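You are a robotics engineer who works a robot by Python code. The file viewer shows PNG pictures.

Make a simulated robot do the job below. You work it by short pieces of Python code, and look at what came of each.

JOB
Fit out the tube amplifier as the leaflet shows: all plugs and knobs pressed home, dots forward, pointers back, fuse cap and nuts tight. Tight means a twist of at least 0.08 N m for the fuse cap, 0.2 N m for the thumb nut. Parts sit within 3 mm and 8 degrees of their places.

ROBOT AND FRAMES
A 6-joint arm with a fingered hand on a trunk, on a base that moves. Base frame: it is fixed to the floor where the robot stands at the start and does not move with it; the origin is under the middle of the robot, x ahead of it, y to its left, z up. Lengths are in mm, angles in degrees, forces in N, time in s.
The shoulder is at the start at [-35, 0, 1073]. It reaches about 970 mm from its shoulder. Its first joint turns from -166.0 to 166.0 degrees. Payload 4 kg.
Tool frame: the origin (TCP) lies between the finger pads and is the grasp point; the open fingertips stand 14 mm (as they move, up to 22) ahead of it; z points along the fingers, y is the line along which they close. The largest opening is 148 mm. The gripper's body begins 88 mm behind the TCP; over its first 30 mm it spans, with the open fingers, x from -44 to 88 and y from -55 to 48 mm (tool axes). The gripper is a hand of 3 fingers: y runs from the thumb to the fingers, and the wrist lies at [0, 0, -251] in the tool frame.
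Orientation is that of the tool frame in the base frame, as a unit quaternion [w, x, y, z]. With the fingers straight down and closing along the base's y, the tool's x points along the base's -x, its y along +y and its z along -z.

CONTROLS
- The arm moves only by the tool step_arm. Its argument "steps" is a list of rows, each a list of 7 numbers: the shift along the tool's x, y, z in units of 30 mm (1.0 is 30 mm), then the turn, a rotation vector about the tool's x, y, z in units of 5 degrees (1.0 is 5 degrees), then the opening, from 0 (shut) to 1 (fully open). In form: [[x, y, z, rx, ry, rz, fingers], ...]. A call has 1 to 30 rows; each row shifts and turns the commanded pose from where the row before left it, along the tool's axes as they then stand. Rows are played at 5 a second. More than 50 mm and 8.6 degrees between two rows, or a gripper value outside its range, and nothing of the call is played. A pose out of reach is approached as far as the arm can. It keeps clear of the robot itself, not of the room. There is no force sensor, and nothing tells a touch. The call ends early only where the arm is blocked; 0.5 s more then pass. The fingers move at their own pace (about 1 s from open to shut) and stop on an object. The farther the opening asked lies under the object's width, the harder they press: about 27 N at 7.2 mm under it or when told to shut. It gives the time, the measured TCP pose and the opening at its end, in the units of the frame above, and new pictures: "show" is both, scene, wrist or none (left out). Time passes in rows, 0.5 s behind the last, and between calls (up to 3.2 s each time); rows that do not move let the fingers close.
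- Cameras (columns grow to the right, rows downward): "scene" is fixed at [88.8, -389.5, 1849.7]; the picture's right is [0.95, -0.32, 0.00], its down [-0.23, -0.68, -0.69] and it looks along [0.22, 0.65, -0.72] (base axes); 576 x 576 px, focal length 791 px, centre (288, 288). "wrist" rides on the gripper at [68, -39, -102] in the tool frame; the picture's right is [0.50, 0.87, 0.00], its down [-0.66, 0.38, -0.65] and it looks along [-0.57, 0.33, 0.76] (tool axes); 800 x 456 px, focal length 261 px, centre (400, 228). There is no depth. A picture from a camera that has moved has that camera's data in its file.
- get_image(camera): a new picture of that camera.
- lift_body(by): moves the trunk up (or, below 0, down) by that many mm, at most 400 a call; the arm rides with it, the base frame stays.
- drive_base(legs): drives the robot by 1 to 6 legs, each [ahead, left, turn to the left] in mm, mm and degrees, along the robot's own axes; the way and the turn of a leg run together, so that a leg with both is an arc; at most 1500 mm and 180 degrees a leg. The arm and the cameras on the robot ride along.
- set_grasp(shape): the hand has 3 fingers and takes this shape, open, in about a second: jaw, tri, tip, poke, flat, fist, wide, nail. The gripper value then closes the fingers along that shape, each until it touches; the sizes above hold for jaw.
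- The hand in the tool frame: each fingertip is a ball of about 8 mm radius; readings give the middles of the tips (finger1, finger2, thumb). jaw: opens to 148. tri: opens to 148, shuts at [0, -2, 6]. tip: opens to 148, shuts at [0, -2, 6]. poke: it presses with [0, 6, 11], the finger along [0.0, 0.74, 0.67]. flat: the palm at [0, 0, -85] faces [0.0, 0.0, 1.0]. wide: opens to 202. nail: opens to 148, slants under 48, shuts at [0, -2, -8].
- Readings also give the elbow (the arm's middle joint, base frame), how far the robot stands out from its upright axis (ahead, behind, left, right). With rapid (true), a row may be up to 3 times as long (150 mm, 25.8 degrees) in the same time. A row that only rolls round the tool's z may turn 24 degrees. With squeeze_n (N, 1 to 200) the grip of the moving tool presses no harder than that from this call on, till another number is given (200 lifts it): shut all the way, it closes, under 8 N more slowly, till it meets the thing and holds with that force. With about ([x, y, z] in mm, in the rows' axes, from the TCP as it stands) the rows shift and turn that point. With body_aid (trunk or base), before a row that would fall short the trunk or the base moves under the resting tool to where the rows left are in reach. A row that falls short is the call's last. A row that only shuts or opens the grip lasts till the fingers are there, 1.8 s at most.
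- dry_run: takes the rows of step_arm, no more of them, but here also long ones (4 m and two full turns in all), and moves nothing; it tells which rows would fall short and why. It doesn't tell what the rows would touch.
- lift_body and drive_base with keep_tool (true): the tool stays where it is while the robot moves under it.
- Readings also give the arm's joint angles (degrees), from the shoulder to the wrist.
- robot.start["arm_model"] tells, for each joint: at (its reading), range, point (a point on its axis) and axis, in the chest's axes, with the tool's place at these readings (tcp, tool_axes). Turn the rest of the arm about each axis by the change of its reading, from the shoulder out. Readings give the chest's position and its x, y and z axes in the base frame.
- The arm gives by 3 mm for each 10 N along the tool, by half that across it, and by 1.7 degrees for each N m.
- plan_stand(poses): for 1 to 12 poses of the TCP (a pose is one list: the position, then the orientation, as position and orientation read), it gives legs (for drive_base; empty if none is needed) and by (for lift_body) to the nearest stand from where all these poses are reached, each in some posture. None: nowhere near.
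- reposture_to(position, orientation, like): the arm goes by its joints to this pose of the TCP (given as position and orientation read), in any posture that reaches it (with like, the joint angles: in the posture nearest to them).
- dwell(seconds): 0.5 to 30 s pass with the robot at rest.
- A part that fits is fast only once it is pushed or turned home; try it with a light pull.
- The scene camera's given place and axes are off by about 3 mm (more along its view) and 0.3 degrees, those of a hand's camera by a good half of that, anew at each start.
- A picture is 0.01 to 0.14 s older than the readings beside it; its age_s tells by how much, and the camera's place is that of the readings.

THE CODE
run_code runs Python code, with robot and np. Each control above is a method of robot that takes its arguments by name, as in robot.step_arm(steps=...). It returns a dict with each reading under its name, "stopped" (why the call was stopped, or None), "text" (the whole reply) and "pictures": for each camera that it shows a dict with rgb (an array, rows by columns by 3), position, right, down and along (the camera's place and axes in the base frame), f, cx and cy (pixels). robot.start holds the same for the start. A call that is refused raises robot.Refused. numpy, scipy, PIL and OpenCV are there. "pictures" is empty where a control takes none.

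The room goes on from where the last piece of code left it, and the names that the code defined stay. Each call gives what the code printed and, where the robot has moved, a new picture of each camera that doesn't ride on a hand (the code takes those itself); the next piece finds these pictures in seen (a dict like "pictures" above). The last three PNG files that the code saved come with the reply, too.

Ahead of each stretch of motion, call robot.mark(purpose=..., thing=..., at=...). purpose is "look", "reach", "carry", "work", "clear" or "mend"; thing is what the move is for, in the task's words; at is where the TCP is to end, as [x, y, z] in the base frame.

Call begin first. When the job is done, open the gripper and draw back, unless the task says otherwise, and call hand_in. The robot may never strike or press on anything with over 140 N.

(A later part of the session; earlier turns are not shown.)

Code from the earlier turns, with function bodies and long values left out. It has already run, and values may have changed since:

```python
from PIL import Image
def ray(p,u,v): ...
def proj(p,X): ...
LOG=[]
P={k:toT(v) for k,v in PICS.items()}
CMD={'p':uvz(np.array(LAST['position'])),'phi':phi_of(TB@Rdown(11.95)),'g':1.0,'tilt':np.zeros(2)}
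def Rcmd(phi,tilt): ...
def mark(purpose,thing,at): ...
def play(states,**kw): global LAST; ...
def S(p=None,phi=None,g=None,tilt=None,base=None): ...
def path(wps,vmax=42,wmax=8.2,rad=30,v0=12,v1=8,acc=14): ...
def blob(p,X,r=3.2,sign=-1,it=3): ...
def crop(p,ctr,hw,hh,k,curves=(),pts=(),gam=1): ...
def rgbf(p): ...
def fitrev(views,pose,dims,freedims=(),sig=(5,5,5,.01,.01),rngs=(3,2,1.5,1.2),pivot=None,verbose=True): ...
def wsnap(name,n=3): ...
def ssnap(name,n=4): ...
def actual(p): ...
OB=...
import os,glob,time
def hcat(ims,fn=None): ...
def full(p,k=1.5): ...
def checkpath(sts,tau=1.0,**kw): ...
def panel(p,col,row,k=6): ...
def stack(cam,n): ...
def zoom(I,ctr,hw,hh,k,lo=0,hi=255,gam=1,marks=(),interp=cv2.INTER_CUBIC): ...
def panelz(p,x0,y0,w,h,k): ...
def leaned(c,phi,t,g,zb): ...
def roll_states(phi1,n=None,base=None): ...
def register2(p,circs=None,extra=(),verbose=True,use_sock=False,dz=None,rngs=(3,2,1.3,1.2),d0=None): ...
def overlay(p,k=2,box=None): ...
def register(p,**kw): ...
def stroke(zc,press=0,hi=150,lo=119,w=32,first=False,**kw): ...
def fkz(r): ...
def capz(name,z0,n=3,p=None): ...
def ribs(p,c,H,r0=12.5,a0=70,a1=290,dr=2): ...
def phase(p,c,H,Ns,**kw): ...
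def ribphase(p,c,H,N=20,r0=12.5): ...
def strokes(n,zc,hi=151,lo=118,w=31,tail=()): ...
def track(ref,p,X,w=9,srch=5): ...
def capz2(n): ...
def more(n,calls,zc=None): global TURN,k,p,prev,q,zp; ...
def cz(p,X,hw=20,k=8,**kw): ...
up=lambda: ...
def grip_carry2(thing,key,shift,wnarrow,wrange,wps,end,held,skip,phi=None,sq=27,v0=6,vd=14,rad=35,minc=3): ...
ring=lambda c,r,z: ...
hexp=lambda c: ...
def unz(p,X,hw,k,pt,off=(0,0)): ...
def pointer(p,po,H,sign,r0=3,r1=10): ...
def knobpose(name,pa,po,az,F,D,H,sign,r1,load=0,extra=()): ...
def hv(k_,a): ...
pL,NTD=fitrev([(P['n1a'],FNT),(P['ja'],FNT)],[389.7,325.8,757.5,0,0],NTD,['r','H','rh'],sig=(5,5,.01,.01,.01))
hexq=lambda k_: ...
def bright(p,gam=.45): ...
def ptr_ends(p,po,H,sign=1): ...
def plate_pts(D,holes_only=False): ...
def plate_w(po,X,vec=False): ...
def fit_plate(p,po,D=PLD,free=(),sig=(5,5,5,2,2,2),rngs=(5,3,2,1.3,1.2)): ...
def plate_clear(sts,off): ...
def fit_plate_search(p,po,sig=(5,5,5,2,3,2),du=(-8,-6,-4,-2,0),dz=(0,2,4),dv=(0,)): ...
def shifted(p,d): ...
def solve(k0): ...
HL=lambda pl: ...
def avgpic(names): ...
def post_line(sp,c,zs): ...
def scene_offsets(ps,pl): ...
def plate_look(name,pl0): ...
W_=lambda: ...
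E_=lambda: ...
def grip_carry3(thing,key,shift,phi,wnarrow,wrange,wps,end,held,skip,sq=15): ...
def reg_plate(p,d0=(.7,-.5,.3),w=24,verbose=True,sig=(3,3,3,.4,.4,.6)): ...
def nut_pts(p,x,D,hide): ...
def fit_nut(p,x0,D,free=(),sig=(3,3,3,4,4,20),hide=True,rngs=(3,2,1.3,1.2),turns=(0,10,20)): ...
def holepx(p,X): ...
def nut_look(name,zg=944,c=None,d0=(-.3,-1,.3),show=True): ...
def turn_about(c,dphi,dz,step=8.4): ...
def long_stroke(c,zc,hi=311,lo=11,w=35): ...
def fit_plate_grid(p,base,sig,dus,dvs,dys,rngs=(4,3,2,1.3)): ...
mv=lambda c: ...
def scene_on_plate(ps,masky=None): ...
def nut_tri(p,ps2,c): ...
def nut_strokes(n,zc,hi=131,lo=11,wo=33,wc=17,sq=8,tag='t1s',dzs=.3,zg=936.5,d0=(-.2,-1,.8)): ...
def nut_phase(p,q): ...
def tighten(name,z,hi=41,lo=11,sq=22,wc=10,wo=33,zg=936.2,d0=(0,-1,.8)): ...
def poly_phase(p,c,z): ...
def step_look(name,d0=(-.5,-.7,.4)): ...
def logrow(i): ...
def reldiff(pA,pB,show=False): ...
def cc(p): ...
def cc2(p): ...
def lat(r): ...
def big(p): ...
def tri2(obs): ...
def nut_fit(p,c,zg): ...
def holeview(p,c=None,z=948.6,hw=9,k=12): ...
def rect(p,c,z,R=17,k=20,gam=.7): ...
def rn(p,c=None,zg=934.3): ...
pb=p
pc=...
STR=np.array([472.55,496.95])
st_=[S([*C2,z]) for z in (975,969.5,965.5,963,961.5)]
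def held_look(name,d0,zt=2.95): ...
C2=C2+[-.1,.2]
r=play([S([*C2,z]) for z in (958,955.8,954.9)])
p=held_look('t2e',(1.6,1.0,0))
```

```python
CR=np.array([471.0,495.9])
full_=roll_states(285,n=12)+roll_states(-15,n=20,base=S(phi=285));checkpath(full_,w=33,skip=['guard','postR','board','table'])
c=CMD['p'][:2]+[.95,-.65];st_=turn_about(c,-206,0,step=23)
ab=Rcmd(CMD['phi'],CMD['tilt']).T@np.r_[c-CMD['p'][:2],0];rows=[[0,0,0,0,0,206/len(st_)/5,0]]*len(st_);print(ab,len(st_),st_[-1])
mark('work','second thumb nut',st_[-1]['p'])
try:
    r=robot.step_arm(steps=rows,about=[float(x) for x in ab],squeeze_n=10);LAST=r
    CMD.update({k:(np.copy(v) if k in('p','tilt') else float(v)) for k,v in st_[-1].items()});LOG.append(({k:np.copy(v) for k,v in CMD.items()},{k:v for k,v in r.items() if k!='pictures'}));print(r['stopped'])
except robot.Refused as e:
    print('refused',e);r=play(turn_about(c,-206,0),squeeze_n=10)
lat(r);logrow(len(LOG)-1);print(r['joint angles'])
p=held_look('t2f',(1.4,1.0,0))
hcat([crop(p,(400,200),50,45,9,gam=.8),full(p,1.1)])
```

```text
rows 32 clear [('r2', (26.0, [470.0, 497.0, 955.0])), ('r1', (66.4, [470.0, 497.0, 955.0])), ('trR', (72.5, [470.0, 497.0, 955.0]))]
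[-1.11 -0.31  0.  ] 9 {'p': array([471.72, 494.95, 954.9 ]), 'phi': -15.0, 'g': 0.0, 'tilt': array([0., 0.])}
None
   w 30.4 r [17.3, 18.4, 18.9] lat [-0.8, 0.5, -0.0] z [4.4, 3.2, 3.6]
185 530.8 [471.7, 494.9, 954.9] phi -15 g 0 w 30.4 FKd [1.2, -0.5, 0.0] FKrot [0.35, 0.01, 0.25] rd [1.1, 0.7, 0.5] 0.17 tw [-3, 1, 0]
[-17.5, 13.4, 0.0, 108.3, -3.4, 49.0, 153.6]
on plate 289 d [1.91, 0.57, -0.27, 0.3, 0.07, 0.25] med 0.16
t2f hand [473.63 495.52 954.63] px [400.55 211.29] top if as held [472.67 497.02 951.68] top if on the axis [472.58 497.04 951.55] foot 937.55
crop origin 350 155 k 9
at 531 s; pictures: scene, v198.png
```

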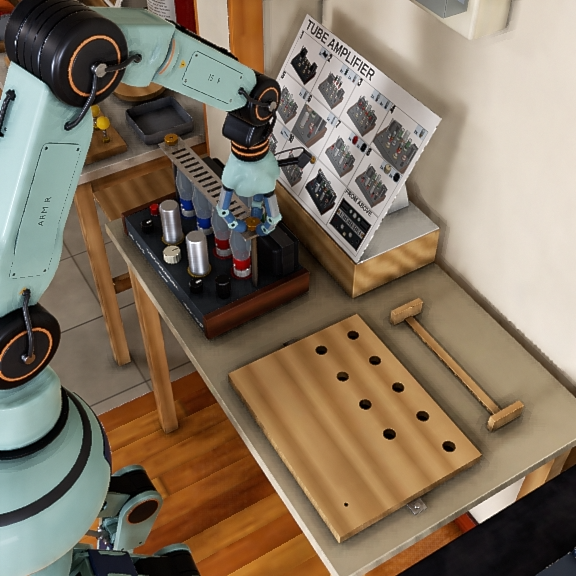

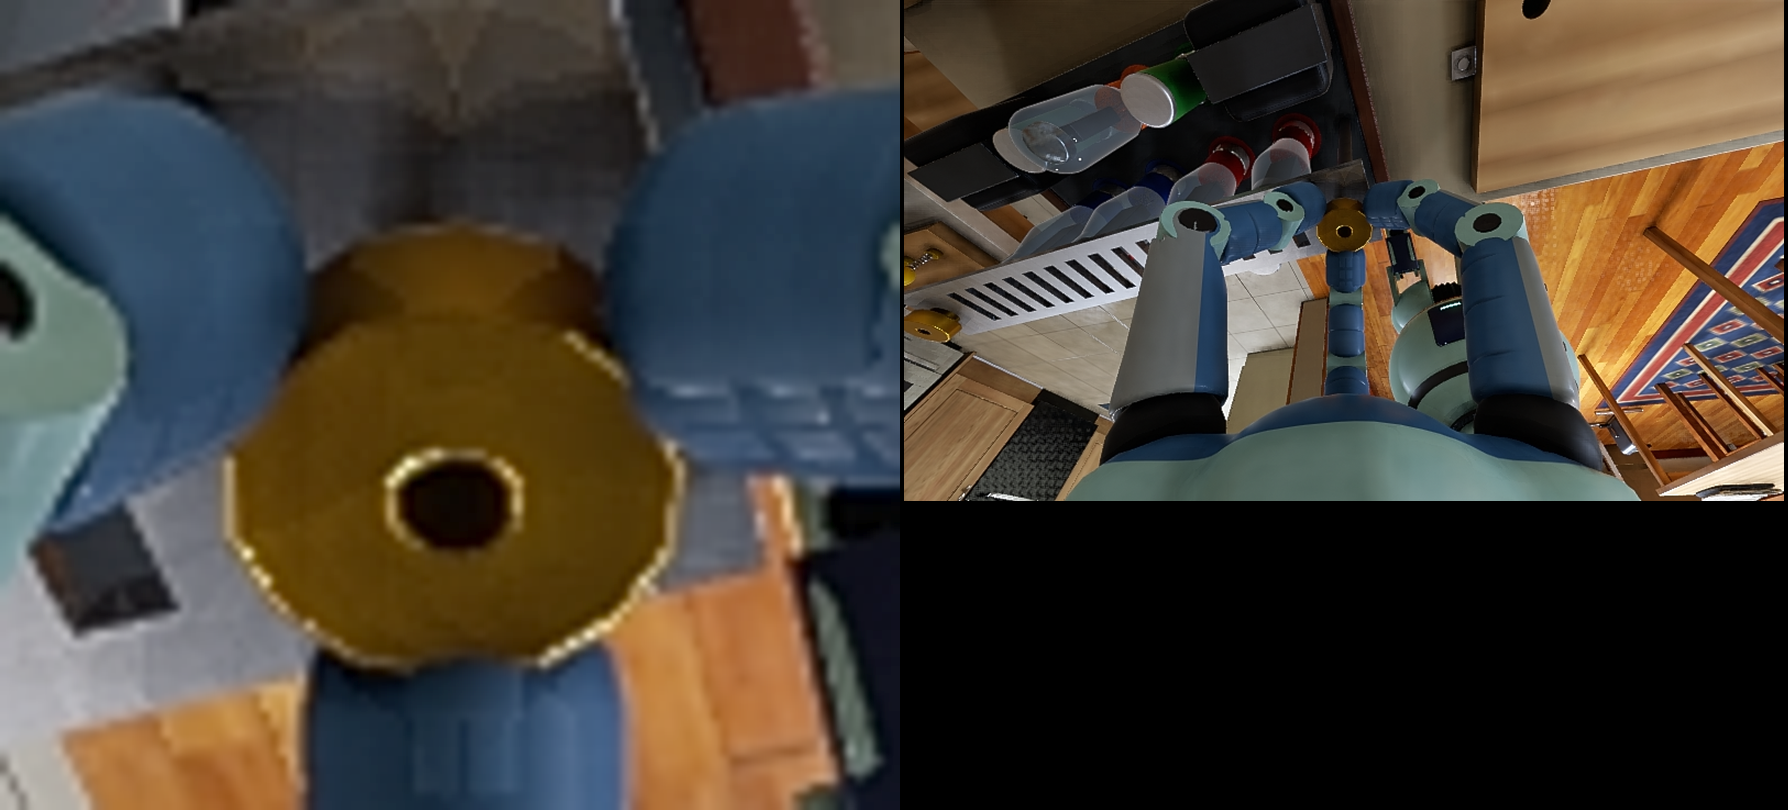

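```python
CR=np.array([470.9,496.1])
def run_stroke(z,wo,name,hi=285,lo=-15,zg=937):
    b=S(g=wo/148);st_=[b]
    if np.abs(b['p']-[*CR,z]).max()>.05: b=S([*CR,z],b['phi']+8,base=b);st_.append(b)
    r_=roll_states(hi,n=int(np.ceil((hi-b['phi'])/23.5)),base=b);st_+=r_;b=S(g=17/148,base=r_[-1]);st_+=[b,b]
    st_+=roll_states(lo,n=int(np.ceil((hi-lo)/23.5)),base=b)
    r=play(st_,squeeze_n=8);l=lat(r)
    p,q=nut_look(name,zg,c=STR,d0=(1.7,.7,-.3),show=False);print('   rim fit',nut_fit(p,STR,zg-.5))
    ok=np.abs(l).max()<2.5 and np.hypot(*(actual(p)[0][:2]-STR))<1.8 and r['width']<27
    return p,q,ok
p,q,ok=run_stroke(955.2,42,'t2g',zg=937)
if ok: p,q,ok=run_stroke(954.6,34,'t2h',zg=936)
hcat([crop(p,(400,200),50,45,9,gam=.8),full(p,1.1)])
```

```text
t 539.0 cmd [470.9 496.1 955.2] -15.0 read-cmd [ 2.01  0.23 -1.3 ] rot [0.16, 0.05, 0.28] w 21.3 q [-17.7, 13.5, 0.0, 108.3, -3.7, 49.0, 154.0] chestz 1077.8
   w 21.3 r [18.4, 18.7, 18.9] lat [0.2, -1.1, -0.7] z [6.7, 4.6, 6.7]
on plate 296 d [2.54, 0.57, -1.49, 0.14, 0.17, 0.23] med 0.16
t2g hand [473.44 496.67 953.71] nut foot z 936.78 beside the axis [0.05 0.19] in hand -16.93 px [402.4 210.7] tip twist [ 0.7 -3.3 -2.1] tips z [6.7 4.6 6.7]
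   rim fit [472.73 497.66 936.22]
t 547.6 cmd [470.9 496.1 954.6] -15.0 read-cmd [ 1.84 -0.55 -0.5 ] rot [0.2, -0.11, 0.17] w 22.3 q [-17.8, 13.5, 0.0, 108.3, -3.7, 49.0, 154.2] chestz 1077.8
   w 22.3 r [18.4, 18.7, 17.7] lat [0.2, -1.1, -0.7] z [6.7, 4.6, 6.2]
on plate 293 d [2.91, 0.45, -1.22, 0.08, 0.11, 0.12] med 0.16
t2h hand [473.81 496.55 953.38] nut foot z 935.95 beside the axis [0.01 0.04] in hand -17.43 px [402.7 210.7] tip twist [ 0.7 -3.3 -2.3] tips z [6.7 4.6 6.2]
   rim fit [472.57 497.04 935.15]
crop origin 350 155 k 9
at 548 s; pictures: scene, v199.png
```

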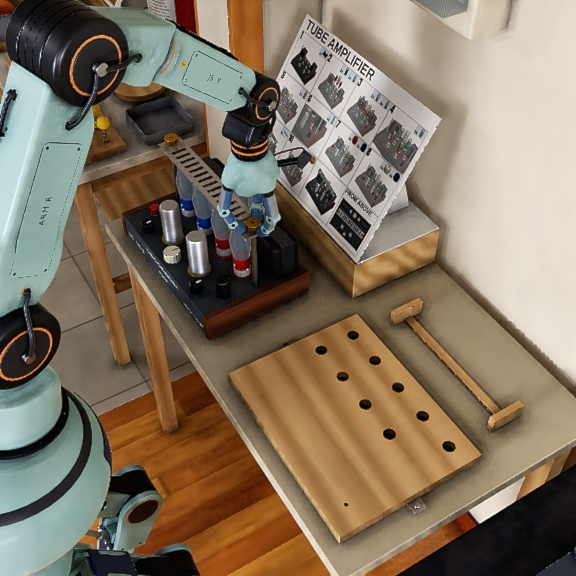

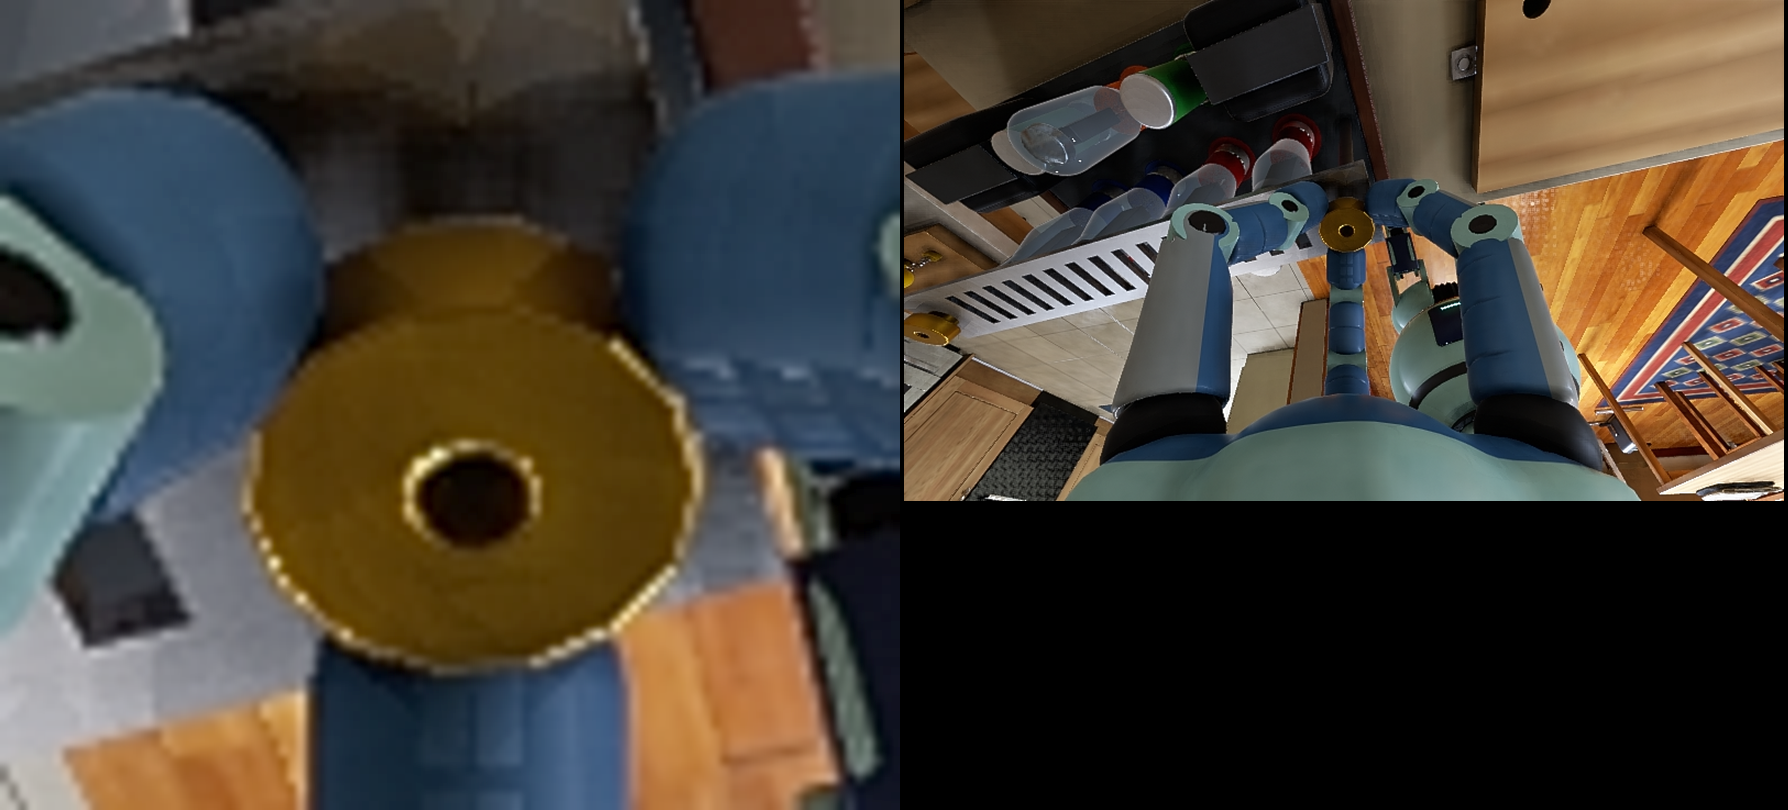

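```python
CR=np.array([470.2,496.3])
p,q,ok=run_stroke(954.6,34,'t2i',zg=935.2)
hcat([crop(p,(400,200),50,45,9,gam=.8),holeview(P['t2h'],STR,949.5),holeview(p,STR),holeview(P['t1s2']),holeview(P['t1s3']),holeview(P['t1s7'])])
```

```text
t 555.7 cmd [470.2 496.3 954.6] -15.0 read-cmd [ 1.4  -0.81  0.3 ] rot [0.1, -0.05, -0.19] w 22.8 q [-17.8, 13.3, 0.0, 108.5, -3.9, 49.0, 154.7] chestz 1077.8
   w 22.8 r [18.4, 18.0, 18.8] lat [0.2, -0.1, 0.6] z [6.7, 4.8, 6.2]
on plate 297 d [2.63, -0.33, -0.01, 0.01, 0.01, -0.15] med 0.17
t2i hand [472.83 495.97 954.59] nut foot z 934.99 beside the axis [0.01 0.05] in hand -19.6 px [401.1 207. ] tip twist [ 0.7 -0.4  1.8] tips z [6.7 4.8 6.2]
   rim fit [472.54 496.93 934.22]
crop origin 350 155 k 9
at 556 s; pictures: scene
```

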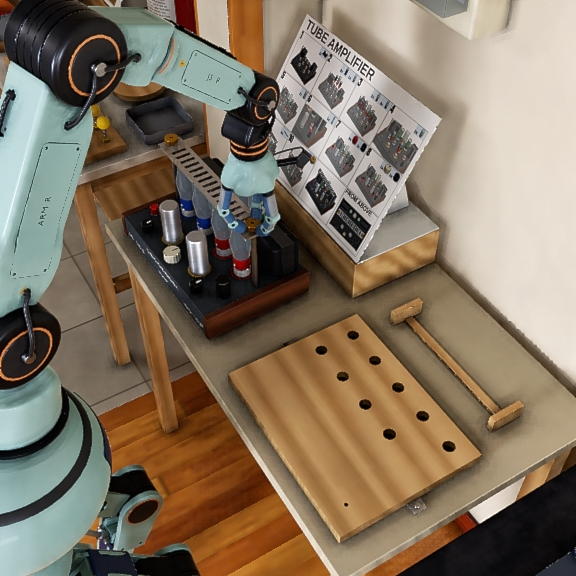

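```python
hcat([holeview(P['t2h'],STR,949.5),holeview(p,STR),holeview(P['t1t']),holeview(P['t1s2']),holeview(P['t1s3']),holeview(P['t1s4']),holeview(P['t1s5']),holeview(P['t1s7'])])
hcat([crop(p,(400,200),50,45,9,gam=.8)])
```

```text
crop origin 350 155 k 9
at 556 s; pictures: v201.png, v202.png
```

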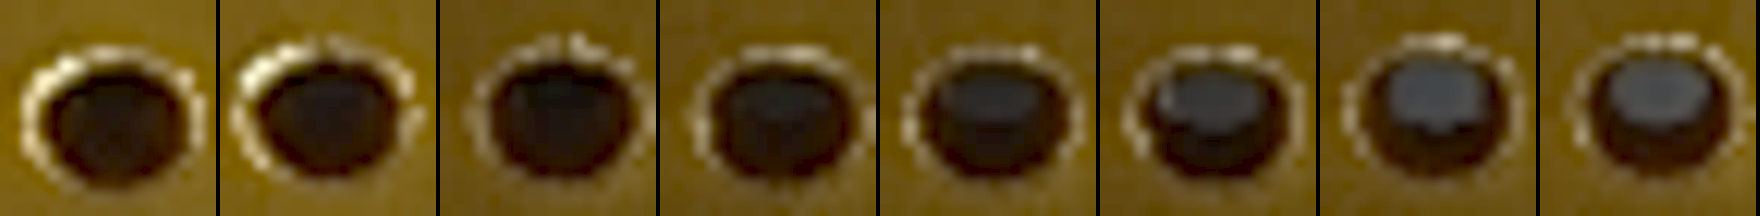

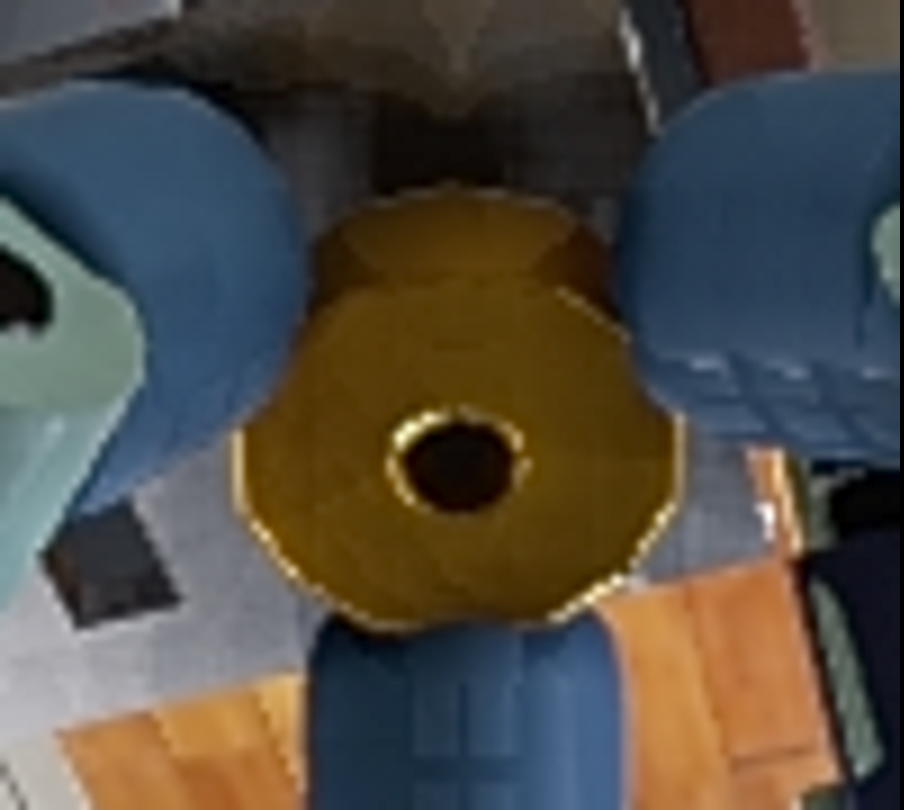

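```python
p,q,ok=run_stroke(953.9,34,'t2j',zg=934.4)
hcat([crop(p,(400,200),50,45,9,gam=.8),holeview(P['t2i'],STR),holeview(p,STR),holeview(P['t1s7'])])
```

```text
t 563.8 cmd [470.2 496.3 953.9] -15.0 read-cmd [ 2.07 -1.47 -0.5 ] rot [0.0, 0.0, -0.45] w 24.0 q [-17.8, 13.4, 0.0, 108.5, -3.9, 48.9, 154.9] chestz 1077.9
   w 24.0 r [18.4, 18.0, 18.8] lat [0.2, -0.1, 0.6] z [6.7, 4.8, 6.2]
on plate 296 d [2.67, -0.49, -0.44, 0.04, 0.07, -0.33] med 0.16
t2j hand [472.87 495.81 953.46] nut foot z 934.57 beside the axis [0.04 0.14] in hand -18.89 px [400.6 207.9] tip twist [ 0.7 -0.4  1.8] tips z [6.7 4.8 6.2]
   rim fit [472.61 497.17 933.37]
crop origin 350 155 k 9
at 564 s; pictures: scene, v203.png
```

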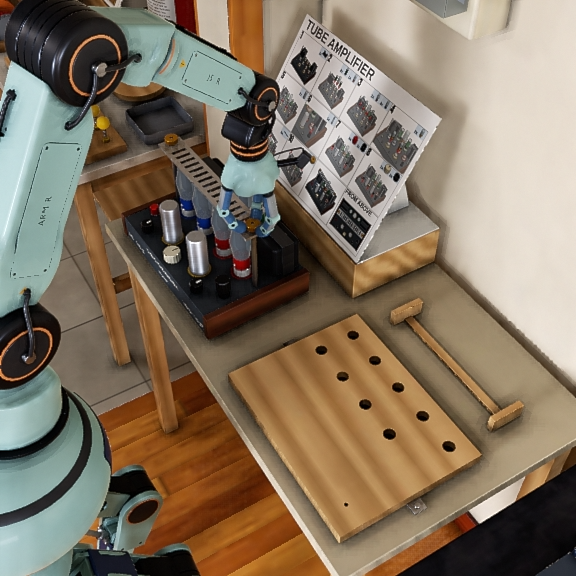

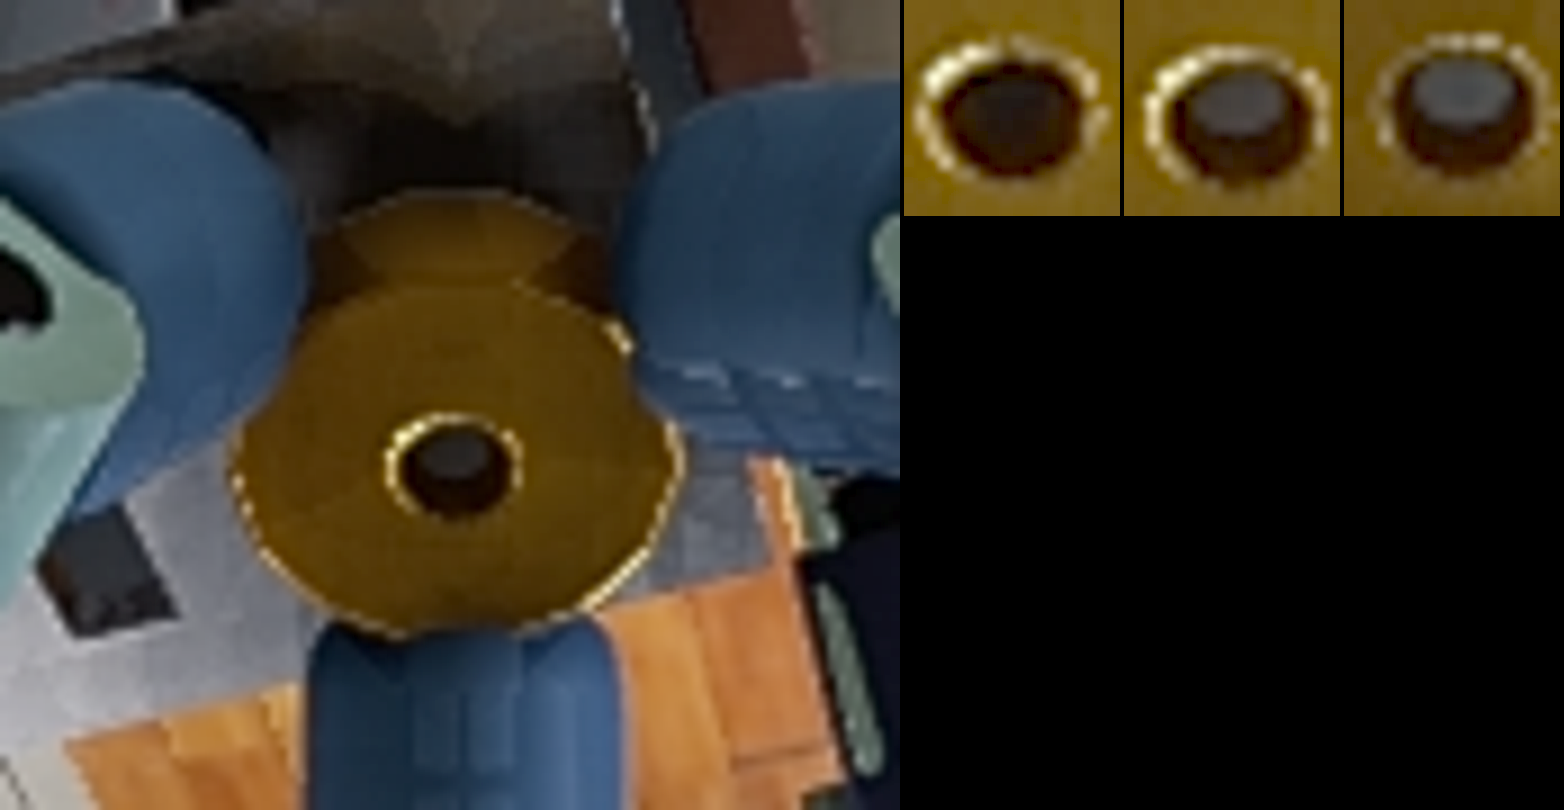

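```python
def nip_states(b,dphi,drag,n=2):
    az=np.radians(b['phi']+dphi/2-30);ex=np.array([np.cos(az),np.sin(az),0])
    return [S(b['p']+ex*drag*t,b['phi']+dphi*t,base=b) for t in np.arange(1,n+1)/n]
pJ=p
b=S(g=0);r=play([b,b]+nip_states(b,-9,1.5),squeeze_n=200);lat(r);logrow(len(LOG)-1)
pH=wsnap('t2k',6);reg_plate(pH,d0=(1.7,.5,-.3),sig=(3,3,3,.3,.3,1.))
r=play([S(g=38/148)]);lat(r);logrow(len(LOG)-1)
pK=wsnap('t2l',6);reg_plate(pK,d0=(2.5,-.3,0),w=38,sig=(3,3,3,.3,.3,1.))
d=reldiff(pH,pK)
def rn2(p): f=nut_fit(p,STR,933.6);print(f);return rect(p,f[:2],f[2]+14,k=18)
hcat([rn2(pJ),rn2(pH),rn2(pK)])
```

```text
t 565.0 cmd [471.17 495.16 953.9 ] -24.0 read-cmd [ 0.83 -1.09 -0.1 ] rot [0.0, 0.0, -0.15] w 24.3 q [-17.7, 13.5, 0.0, 108.5, -3.9, 48.8, 163.5] chestz 1077.8
   w 24.3 r [16.3, 17.3, 18.8] lat [1.2, -0.6, -0.3] z [4.9, 4.6, 4.7]
190 565.0 [471.2, 495.2, 953.9] phi -24 g 0 w 24.3 FKd [1.1, -0.7, -0.8] FKrot [0.01, -0.01, -0.1] rd [0.8, -1.1, -0.1] -0.15 tw [4, -2, -1]
on plate 268 d [1.85, 0.37, -1.07, -0.02, 0.04, -0.04] med 0.08
t 566.9 cmd [471.17 495.16 953.9 ] -24.0 read-cmd [ 0.83 -1.09  0.  ] rot [0.0, 0.0, -0.15] w 36.8 q [-17.7, 13.5, 0.0, 108.4, -3.9, 48.9, 163.5] chestz 1077.8
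   w 36.8 r [27.3, 26.9, 26.9] lat [0.6, -0.2, -0.2] z [5.9, 6.5, 6.5]
191 566.9 [471.2, 495.2, 953.9] phi -24 g 38 w 36.8 FKd [1.4, -0.8, -0.3] FKrot [0.01, -0.01, -0.11] rd [0.8, -1.1, 0.0] -0.15 tw [1, 0, 0]
on plate 254 d [1.93, 0.31, -0.85, -0.05, 0.08, -0.13] med 0.08
points 383 on plate 30 shift [-0.    0.06 -0.13] turn [0.   0.   0.09] +- [0. 0. 0.] med 1.75
force [-0.   0.4 -0.4] twist about TCP 0.056
[472.6  497.12 933.34]
[472.62 497.1  933.52]
[472.58 497.01 933.59]
at 567 s; pictures: scene, v204.png
```

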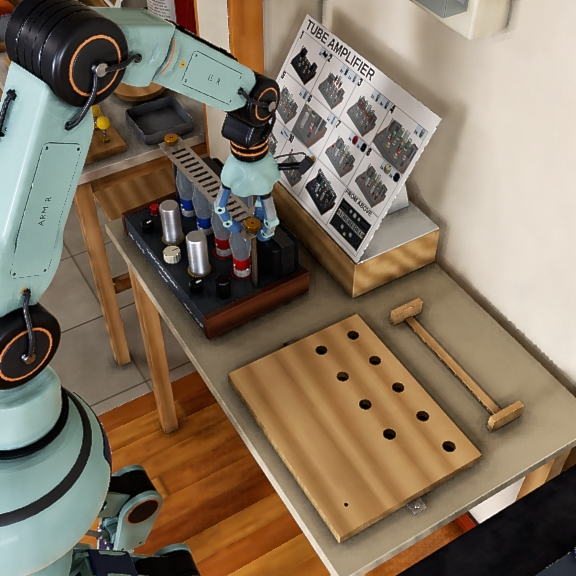

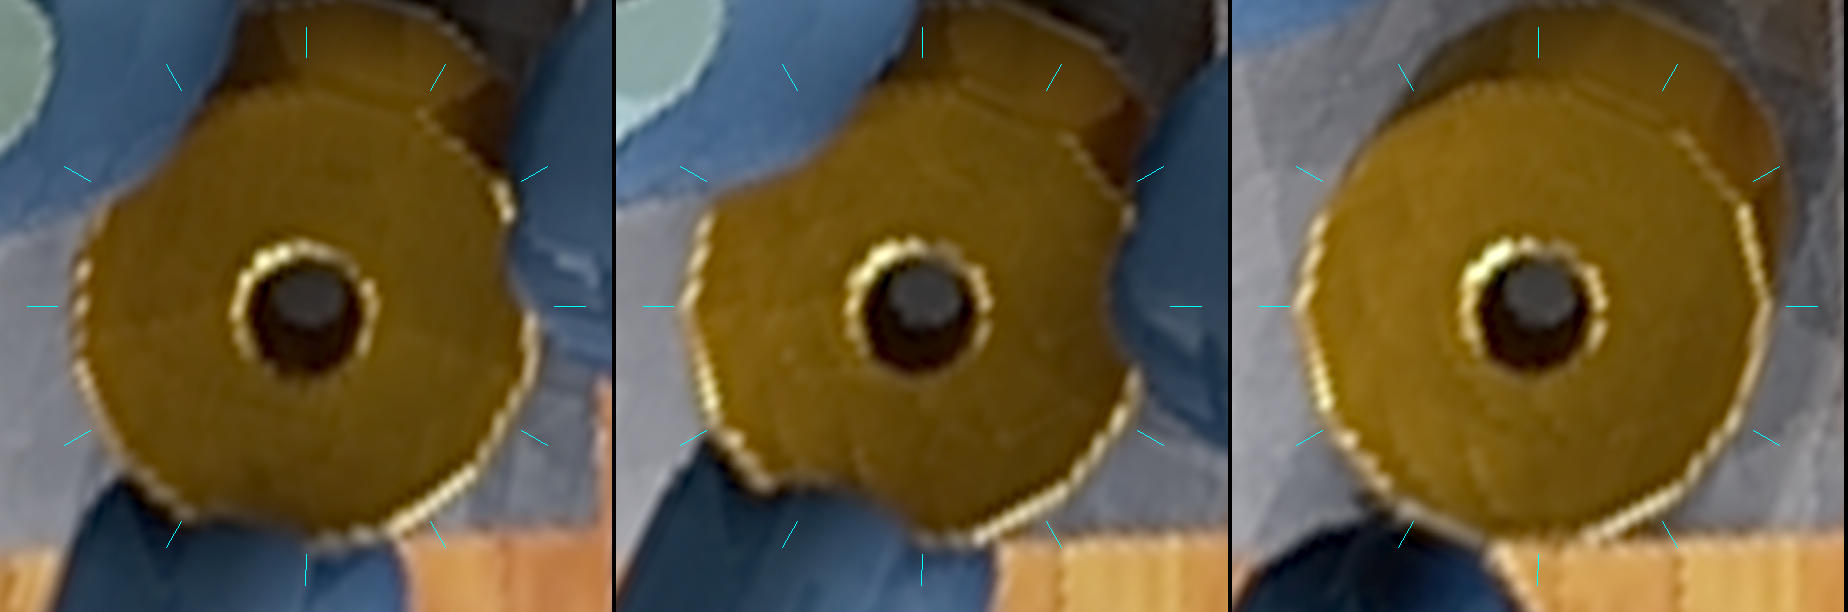

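```python
CR=np.array([470.3,496.5])
b=S([*CR,953.9],CMD['phi']+8);st_=[b]+roll_states(105,n=6,base=b);b=S(g=17/148,base=st_[-1]);st_+=[b,b]+roll_states(-10,n=6,base=b)
r=play(st_,squeeze_n=8);lat(r);logrow(len(LOG)-1)
pL=wsnap('t2m',6);reg_plate(pL,d0=(2.2,.2,-.3),sig=(3,3,3,.3,.3,1.))
hcat([rn2(pK),rn2(pL)])
```

```text
t 571.4 cmd [470.3 496.5 953.9] -10.0 read-cmd [ 2.23 -0.5   0.1 ] rot [-0.05, 0.15, 0.14] w 22.4 q [-17.8, 13.5, 0.0, 108.4, -3.8, 49.0, 149.4] chestz 1077.8
   w 22.4 r [18.7, 18.8, 19.0] lat [1.0, -1.4, 0.3] z [6.1, 5.9, 6.9]
192 571.4 [470.3, 496.5, 953.9] phi -10 g 17 w 22.4 FKd [1.5, -1.1, -0.2] FKrot [0.06, 0.11, 0.02] rd [2.2, -0.5, 0.1] 0.14 tw [3, -4, 1]
on plate 305 d [2.45, 0.15, -0.64, -0.0, 0.18, 0.08] med 0.17
[472.58 497.01 933.59]
[472.58 497.14 933.34]
at 571 s; pictures: scene, v205.png
```

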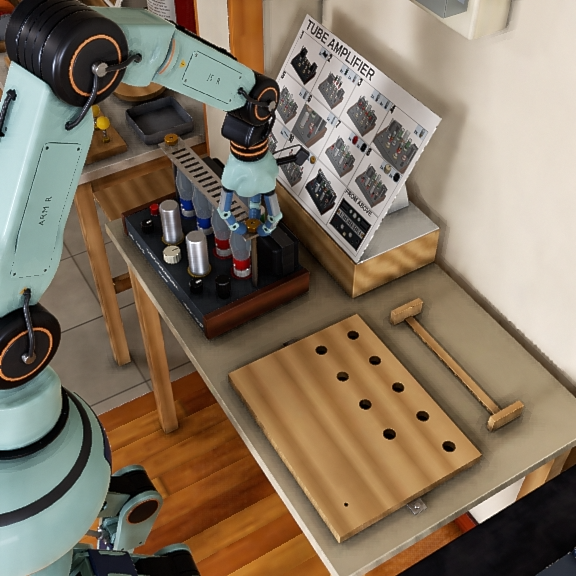

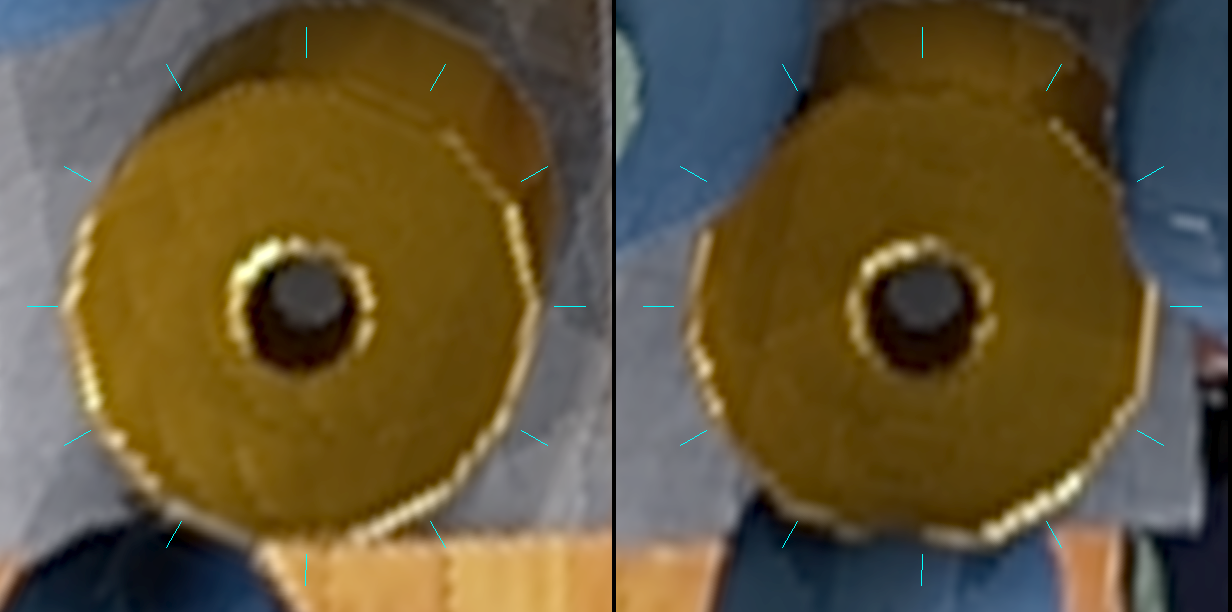

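```python
b=S(g=0);r=play([b,b]+nip_states(b,-12,1.0),squeeze_n=200);lat(r);logrow(len(LOG)-1)
pH=wsnap('t2n',6);reg_plate(pH,d0=(1.7,.5,-.3),sig=(3,3,3,.3,.3,1.))
r=play([S(g=37/148)]);lat(r);logrow(len(LOG)-1)
pK=wsnap('t2o',6);reg_plate(pK,d0=(2.2,0,-.3),w=38,sig=(3,3,3,.3,.3,1.))
d=reldiff(pH,pK)
hcat([rn2(pL),rn2(pH),rn2(pK)])
```

```text
t 572.6 cmd [470.99 495.78 953.9 ] -22.0 read-cmd [ 0.17  0.52 -0.6 ] rot [0.09, 0.35, 0.43] w 24.7 q [-17.8, 13.7, 0.0, 108.3, -3.7, 49.1, 161.0] chestz 1078.0
   w 24.7 r [18.0, 16.8, 18.2] lat [0.4, -0.2, -0.5] z [5.4, 4.9, 5.2]
193 572.6 [471.0, 495.8, 953.9] phi -22 g 0 w 24.7 FKd [-0.2, 1.7, -1.2] FKrot [0.04, 0.32, 0.37] rd [0.2, 0.5, -0.6] 0.43 tw [1, -1, -2]
on plate 278 d [1.68, 1.12, -1.42, -0.06, 0.28, 0.45] med 0.08
t 573.9 cmd [470.99 495.78 953.9 ] -22.0 read-cmd [ 1.51 -1.31 -0.1 ] rot [0.09, 0.35, 0.28] w 36.8 q [-17.7, 13.6, 0.0, 108.2, -3.8, 49.2, 161.0] chestz 1078.2
   w 36.8 r [26.6, 26.4, 25.7] lat [-1.1, 0.0, -0.1] z [5.0, 5.9, 5.9]
194 573.9 [471.0, 495.8, 953.9] phi -22 g 37 w 36.8 FKd [3.2, -0.4, 0.3] FKrot [0.01, 0.2, 0.32] rd [1.5, -1.3, -0.1] 0.28 tw [-2, 0, 0]
on plate 278 d [1.97, -0.19, -0.48, -0.07, 0.3, 0.23] med 0.09
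points 430 on plate 42 shift [-0.35  1.47 -1.05] turn [0.01 0.04 0.2 ] +- [0. 0. 0.] med 1.32
force [-2.3  9.8 -3.5] twist about TCP 0.118
[472.58 497.14 933.34]
[472.61 497.11 933.26]
[472.59 497.06 933.44]
at 574 s; pictures: scene, v206.png
```

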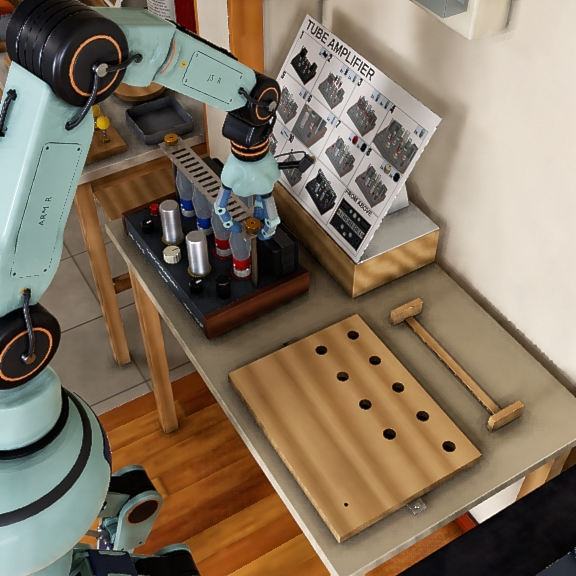

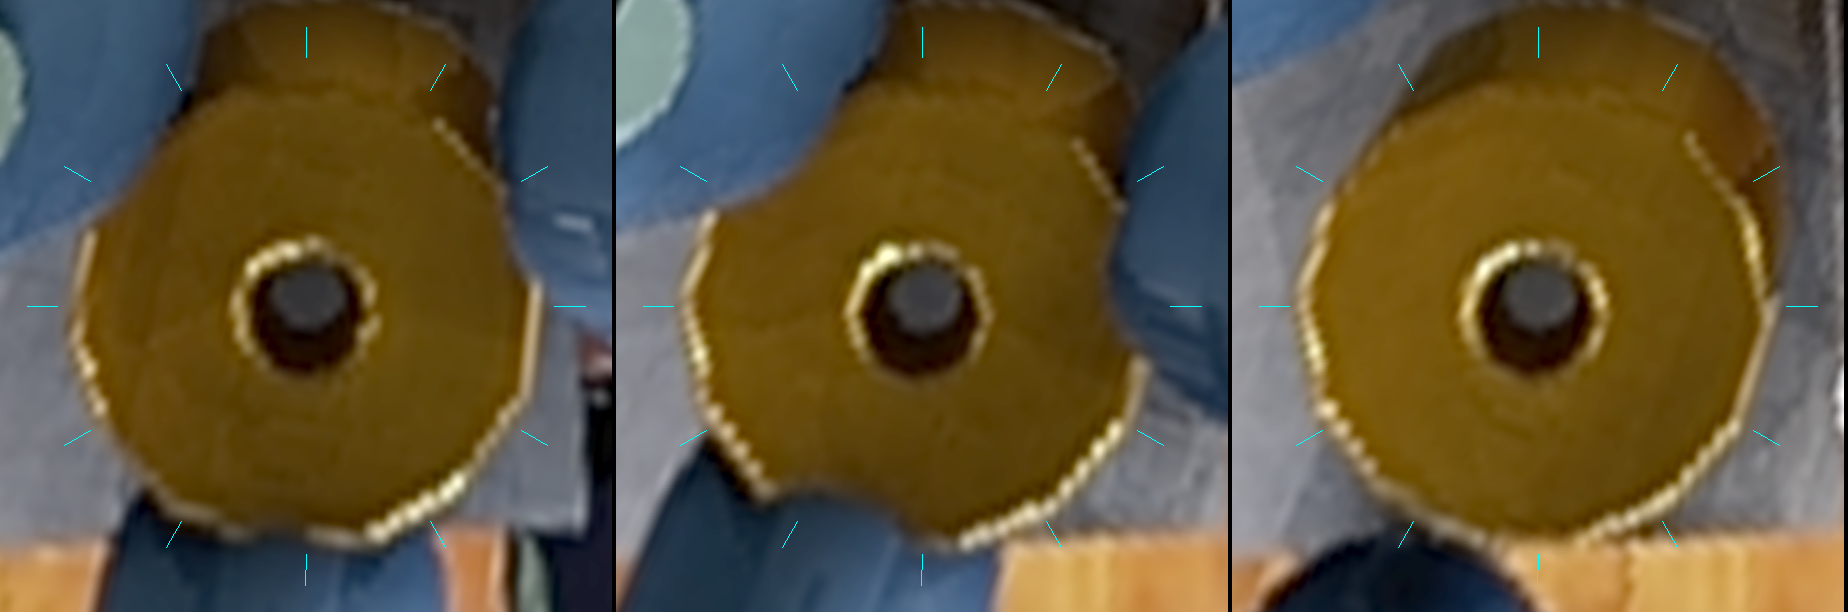

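```python
CR=np.array([470.4,496.9])
def nip(phi0,dphi,drag,name,n=3,z=954.0):
    b=S([*CR,z],CMD['phi']+7.5);st_=[b]+roll_states(phi0,n=max(1,int(np.ceil((phi0-b['phi'])/23.5))),base=b);b=S(g=0,base=st_[-1]);st_+=[b,b]+nip_states(b,dphi,drag,n)
    r=play(st_,squeeze_n=200);lat(r);logrow(len(LOG)-1)
    pH=wsnap(name+'h',6);reg_plate(pH,d0=(1.,.8,-.8),sig=(3,3,3,.3,.3,1.))
    r=play([S(g=38/148)]);lat(r)
    pK=wsnap(name+'o',6);reg_plate(pK,d0=(2.,0,-.3),w=38,sig=(3,3,3,.3,.3,1.))
    reldiff(pH,pK);return pH,pK
pK0=pK;pH,pK=nip(13,-18,2.0,'t2p')
hcat([rn2(pK0),rn2(pH),rn2(pK)])
```

```text
t 576.7 cmd [472.2  496.02 954.  ] -5.0 read-cmd [-0.65  0.6  -0.7 ] rot [-0.01, 0.26, 0.06] w 20.8 q [-17.7, 13.7, 0.0, 108.2, -3.6, 49.2, 144.1] chestz 1077.8
   w 20.8 r [18.9, 17.2, 16.9] lat [-2.6, -3.0, 0.2] z [6.0, 5.4, 4.8]
195 576.7 [472.2, 496.0, 954.0] phi -5 g 0 w 20.8 FKd [0.1, 0.1, -0.8] FKrot [0.09, 0.32, 0.1] rd [-0.7, 0.6, -0.7] 0.06 tw [-8, -10, 1]
on plate 280 d [0.28, 1.52, -1.28, 0.04, 0.23, 0.13] med 0.18
t 577.9 cmd [472.2  496.02 954.  ] -5.0 read-cmd [ 1.31 -1.16  0.  ] rot [0.15, 0.06, -0.16] w 39.8 q [-17.6, 13.7, 0.0, 108.0, -3.6, 49.2, 144.3] chestz 1077.0
   w 39.8 r [27.0, 27.2, 27.0] lat [-0.7, -0.3, 0.5] z [5.8, 5.6, 6.4]
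on plate 277 d [2.09, 0.07, -0.72, 0.1, 0.22, -0.19] med 0.17
points 429 on plate 45 shift [-1.95  1.6  -0.86] turn [-0.    0.14  0.3 ] +- [0. 0. 0.] med 1.02
force [-13.   10.7  -2.9] twist about TCP 0.175
[472.59 497.06 933.44]
[472.56 497.14 933.25]
[472.6  497.51 933.49]
at 578 s; pictures: scene, v207.png
```

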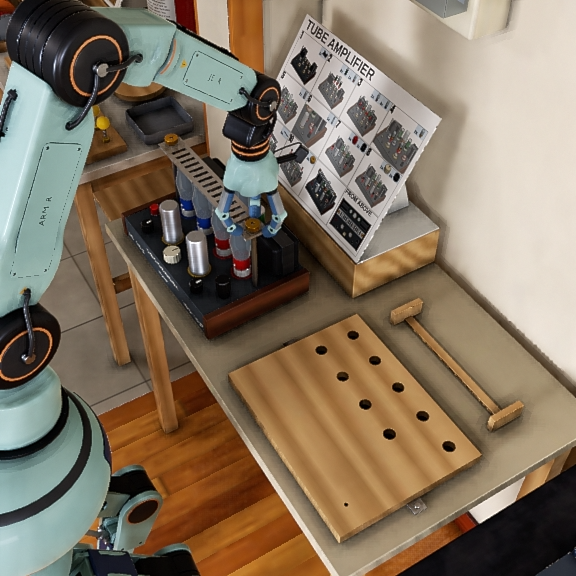

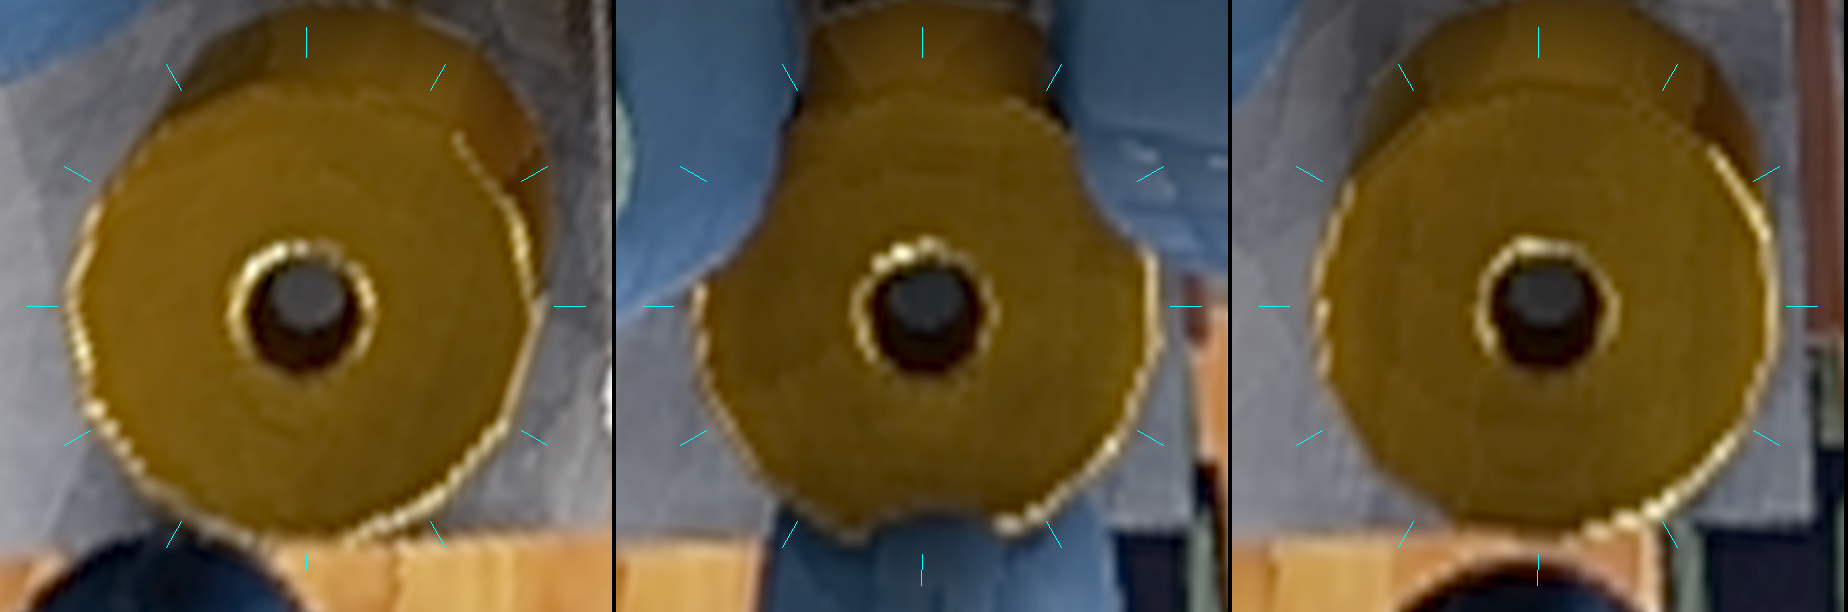

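```python
pK0=pK;pH,pK=nip(5,-10,2.2,'t2q',n=2)
hcat([rn2(pK0),rn2(pH),rn2(pK)])
```

```text
t 580.5 cmd [472.31 495.8  954.  ] -5.0 read-cmd [-0.33  0.02 -1.6 ] rot [0.24, 0.27, 0.53] w 22.9 q [-17.7, 13.7, 0.0, 108.1, -3.7, 49.3, 143.7] chestz 1077.0
   w 22.9 r [17.6, 16.2, 18.0] lat [-2.7, -2.2, -0.1] z [5.5, 5.5, 5.0]
197 580.5 [472.3, 495.8, 954.0] phi -5 g 0 w 22.9 FKd [0.1, 0.9, -1.2] FKrot [0.02, 0.3, 0.56] rd [-0.3, 0.0, -1.6] 0.53 tw [-9, -8, 0]
on plate 283 d [0.63, 0.92, -1.19, -0.02, 0.27, 0.48] med 0.17
t 581.7 cmd [472.31 495.8  954.  ] -5.0 read-cmd [ 1.54 -0.8   0.8 ] rot [0.09, 0.21, -0.05] w 38.3 q [-17.6, 13.7, 0.0, 107.9, -3.7, 49.3, 144.2] chestz 1077.0
   w 38.3 r [27.2, 26.8, 26.8] lat [-0.5, -0.2, 0.2] z [6.0, 4.8, 5.9]
on plate 275 d [2.31, -0.09, -0.39, -0.01, 0.28, -0.09] med 0.17
points 417 on plate 41 shift [-1.78  1.21 -0.9 ] turn [-0.02  0.1   0.57] +- [0. 0. 0.] med 1.02
force [-11.9   8.1  -3. ] twist about TCP 0.338
[472.6  497.51 933.49]
[472.57 497.31 933.41]
[472.61 497.57 933.65]
at 582 s; pictures: scene, v208.png
```

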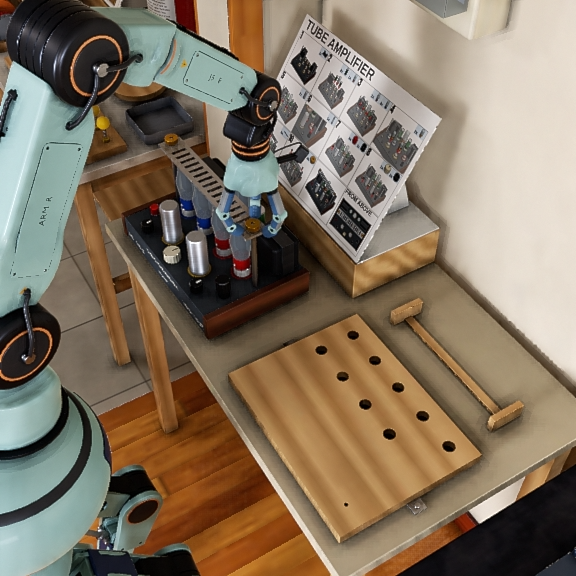

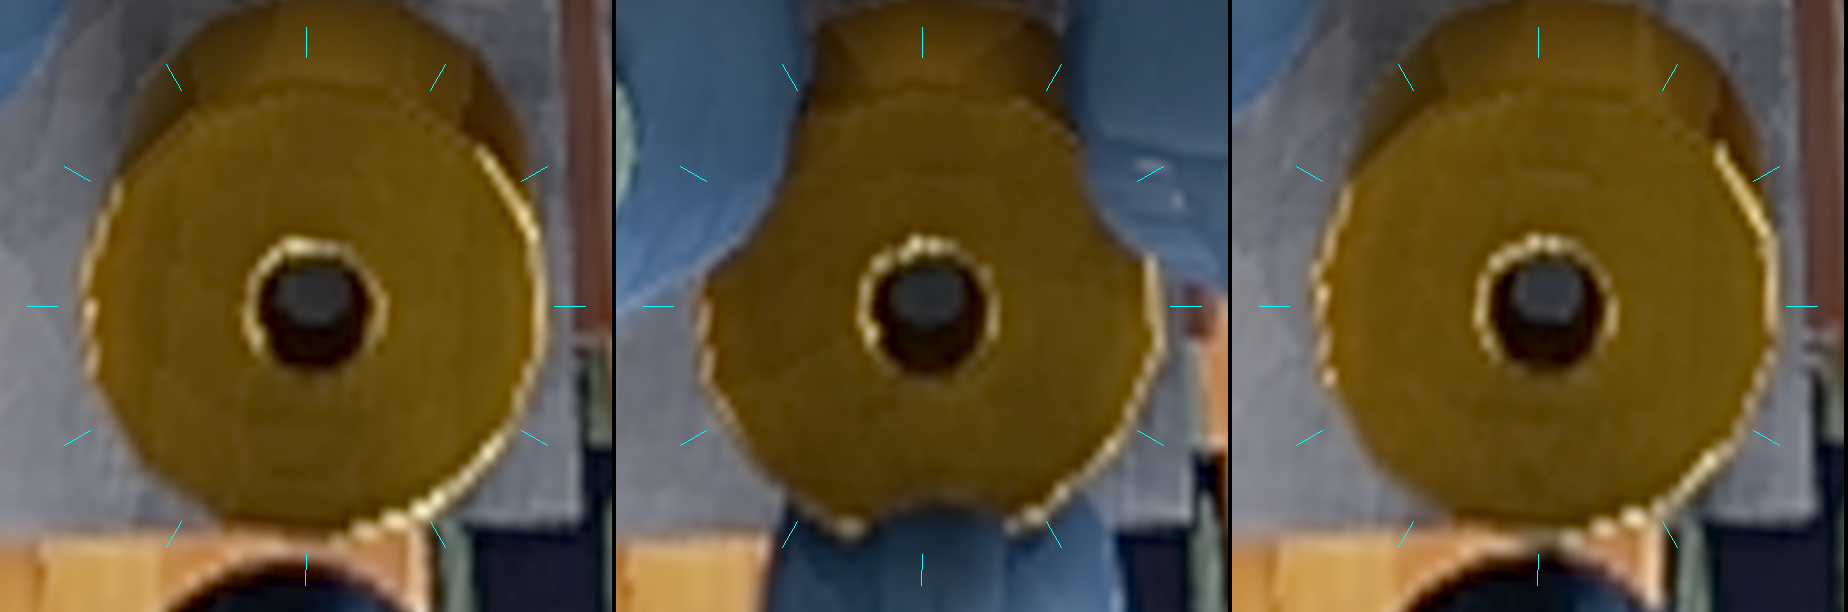

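```python
OB['nutR']=('nut',472.55,496.95,934.85)
wps=[S([472.3,495.8,1005],-5,42/148),S([415,500,1075],0,1.0)]
st_=path(wps,rad=30,v0=8,v1=10)
c=checkpath(st_,skip=['board','table','guard','postR'])
if c>2.5:
    mark('clear','second thumb nut',st_[-1]['p'])
    r=play(st_)
    pw=wsnap('fin_w',6);pf=ssnap('fin_s',8)
    print(np.round(scene_on_plate(pf),2))
    Image.fromarray(pf['rgb']).crop((105,115,335,345)).resize((1380,1380),Image.LANCZOS).save('fin_scene.png')
    Image.fromarray(full(pw,2)).save('fin_wrist.png');time.sleep(.4)
```

```text
rows 6 clear [('nutR', (5.0, [472.0, 496.0, 955.0])), ('r2', (29.8, [472.0, 496.0, 955.0]))]
t 583.3 cmd [ 415.  500. 1075.] 0.0 read-cmd [ 3.43 -0.91 -0.5 ] rot [0.09, -0.4, -0.06] w 136.3 q [-22.0, -2.1, 0.0, 108.4, -4.1, 64.4, 142.9] chestz 1077.0
plate [466.05, 643.4, 934.85, 0.0, -0.0, 2.36] {} {np.str_('end'): (19, 0.24), np.str_('front'): (43, 0.22), np.str_('back'): (85, 0.16), np.str_('slot'): (214, 0.25), np.str_('hole'): (33, 0.56)}
[466.05 643.4  934.85   0.    -0.     2.36]
at 583 s; pictures: scene, fin_scene.png, fin_wrist.png
```

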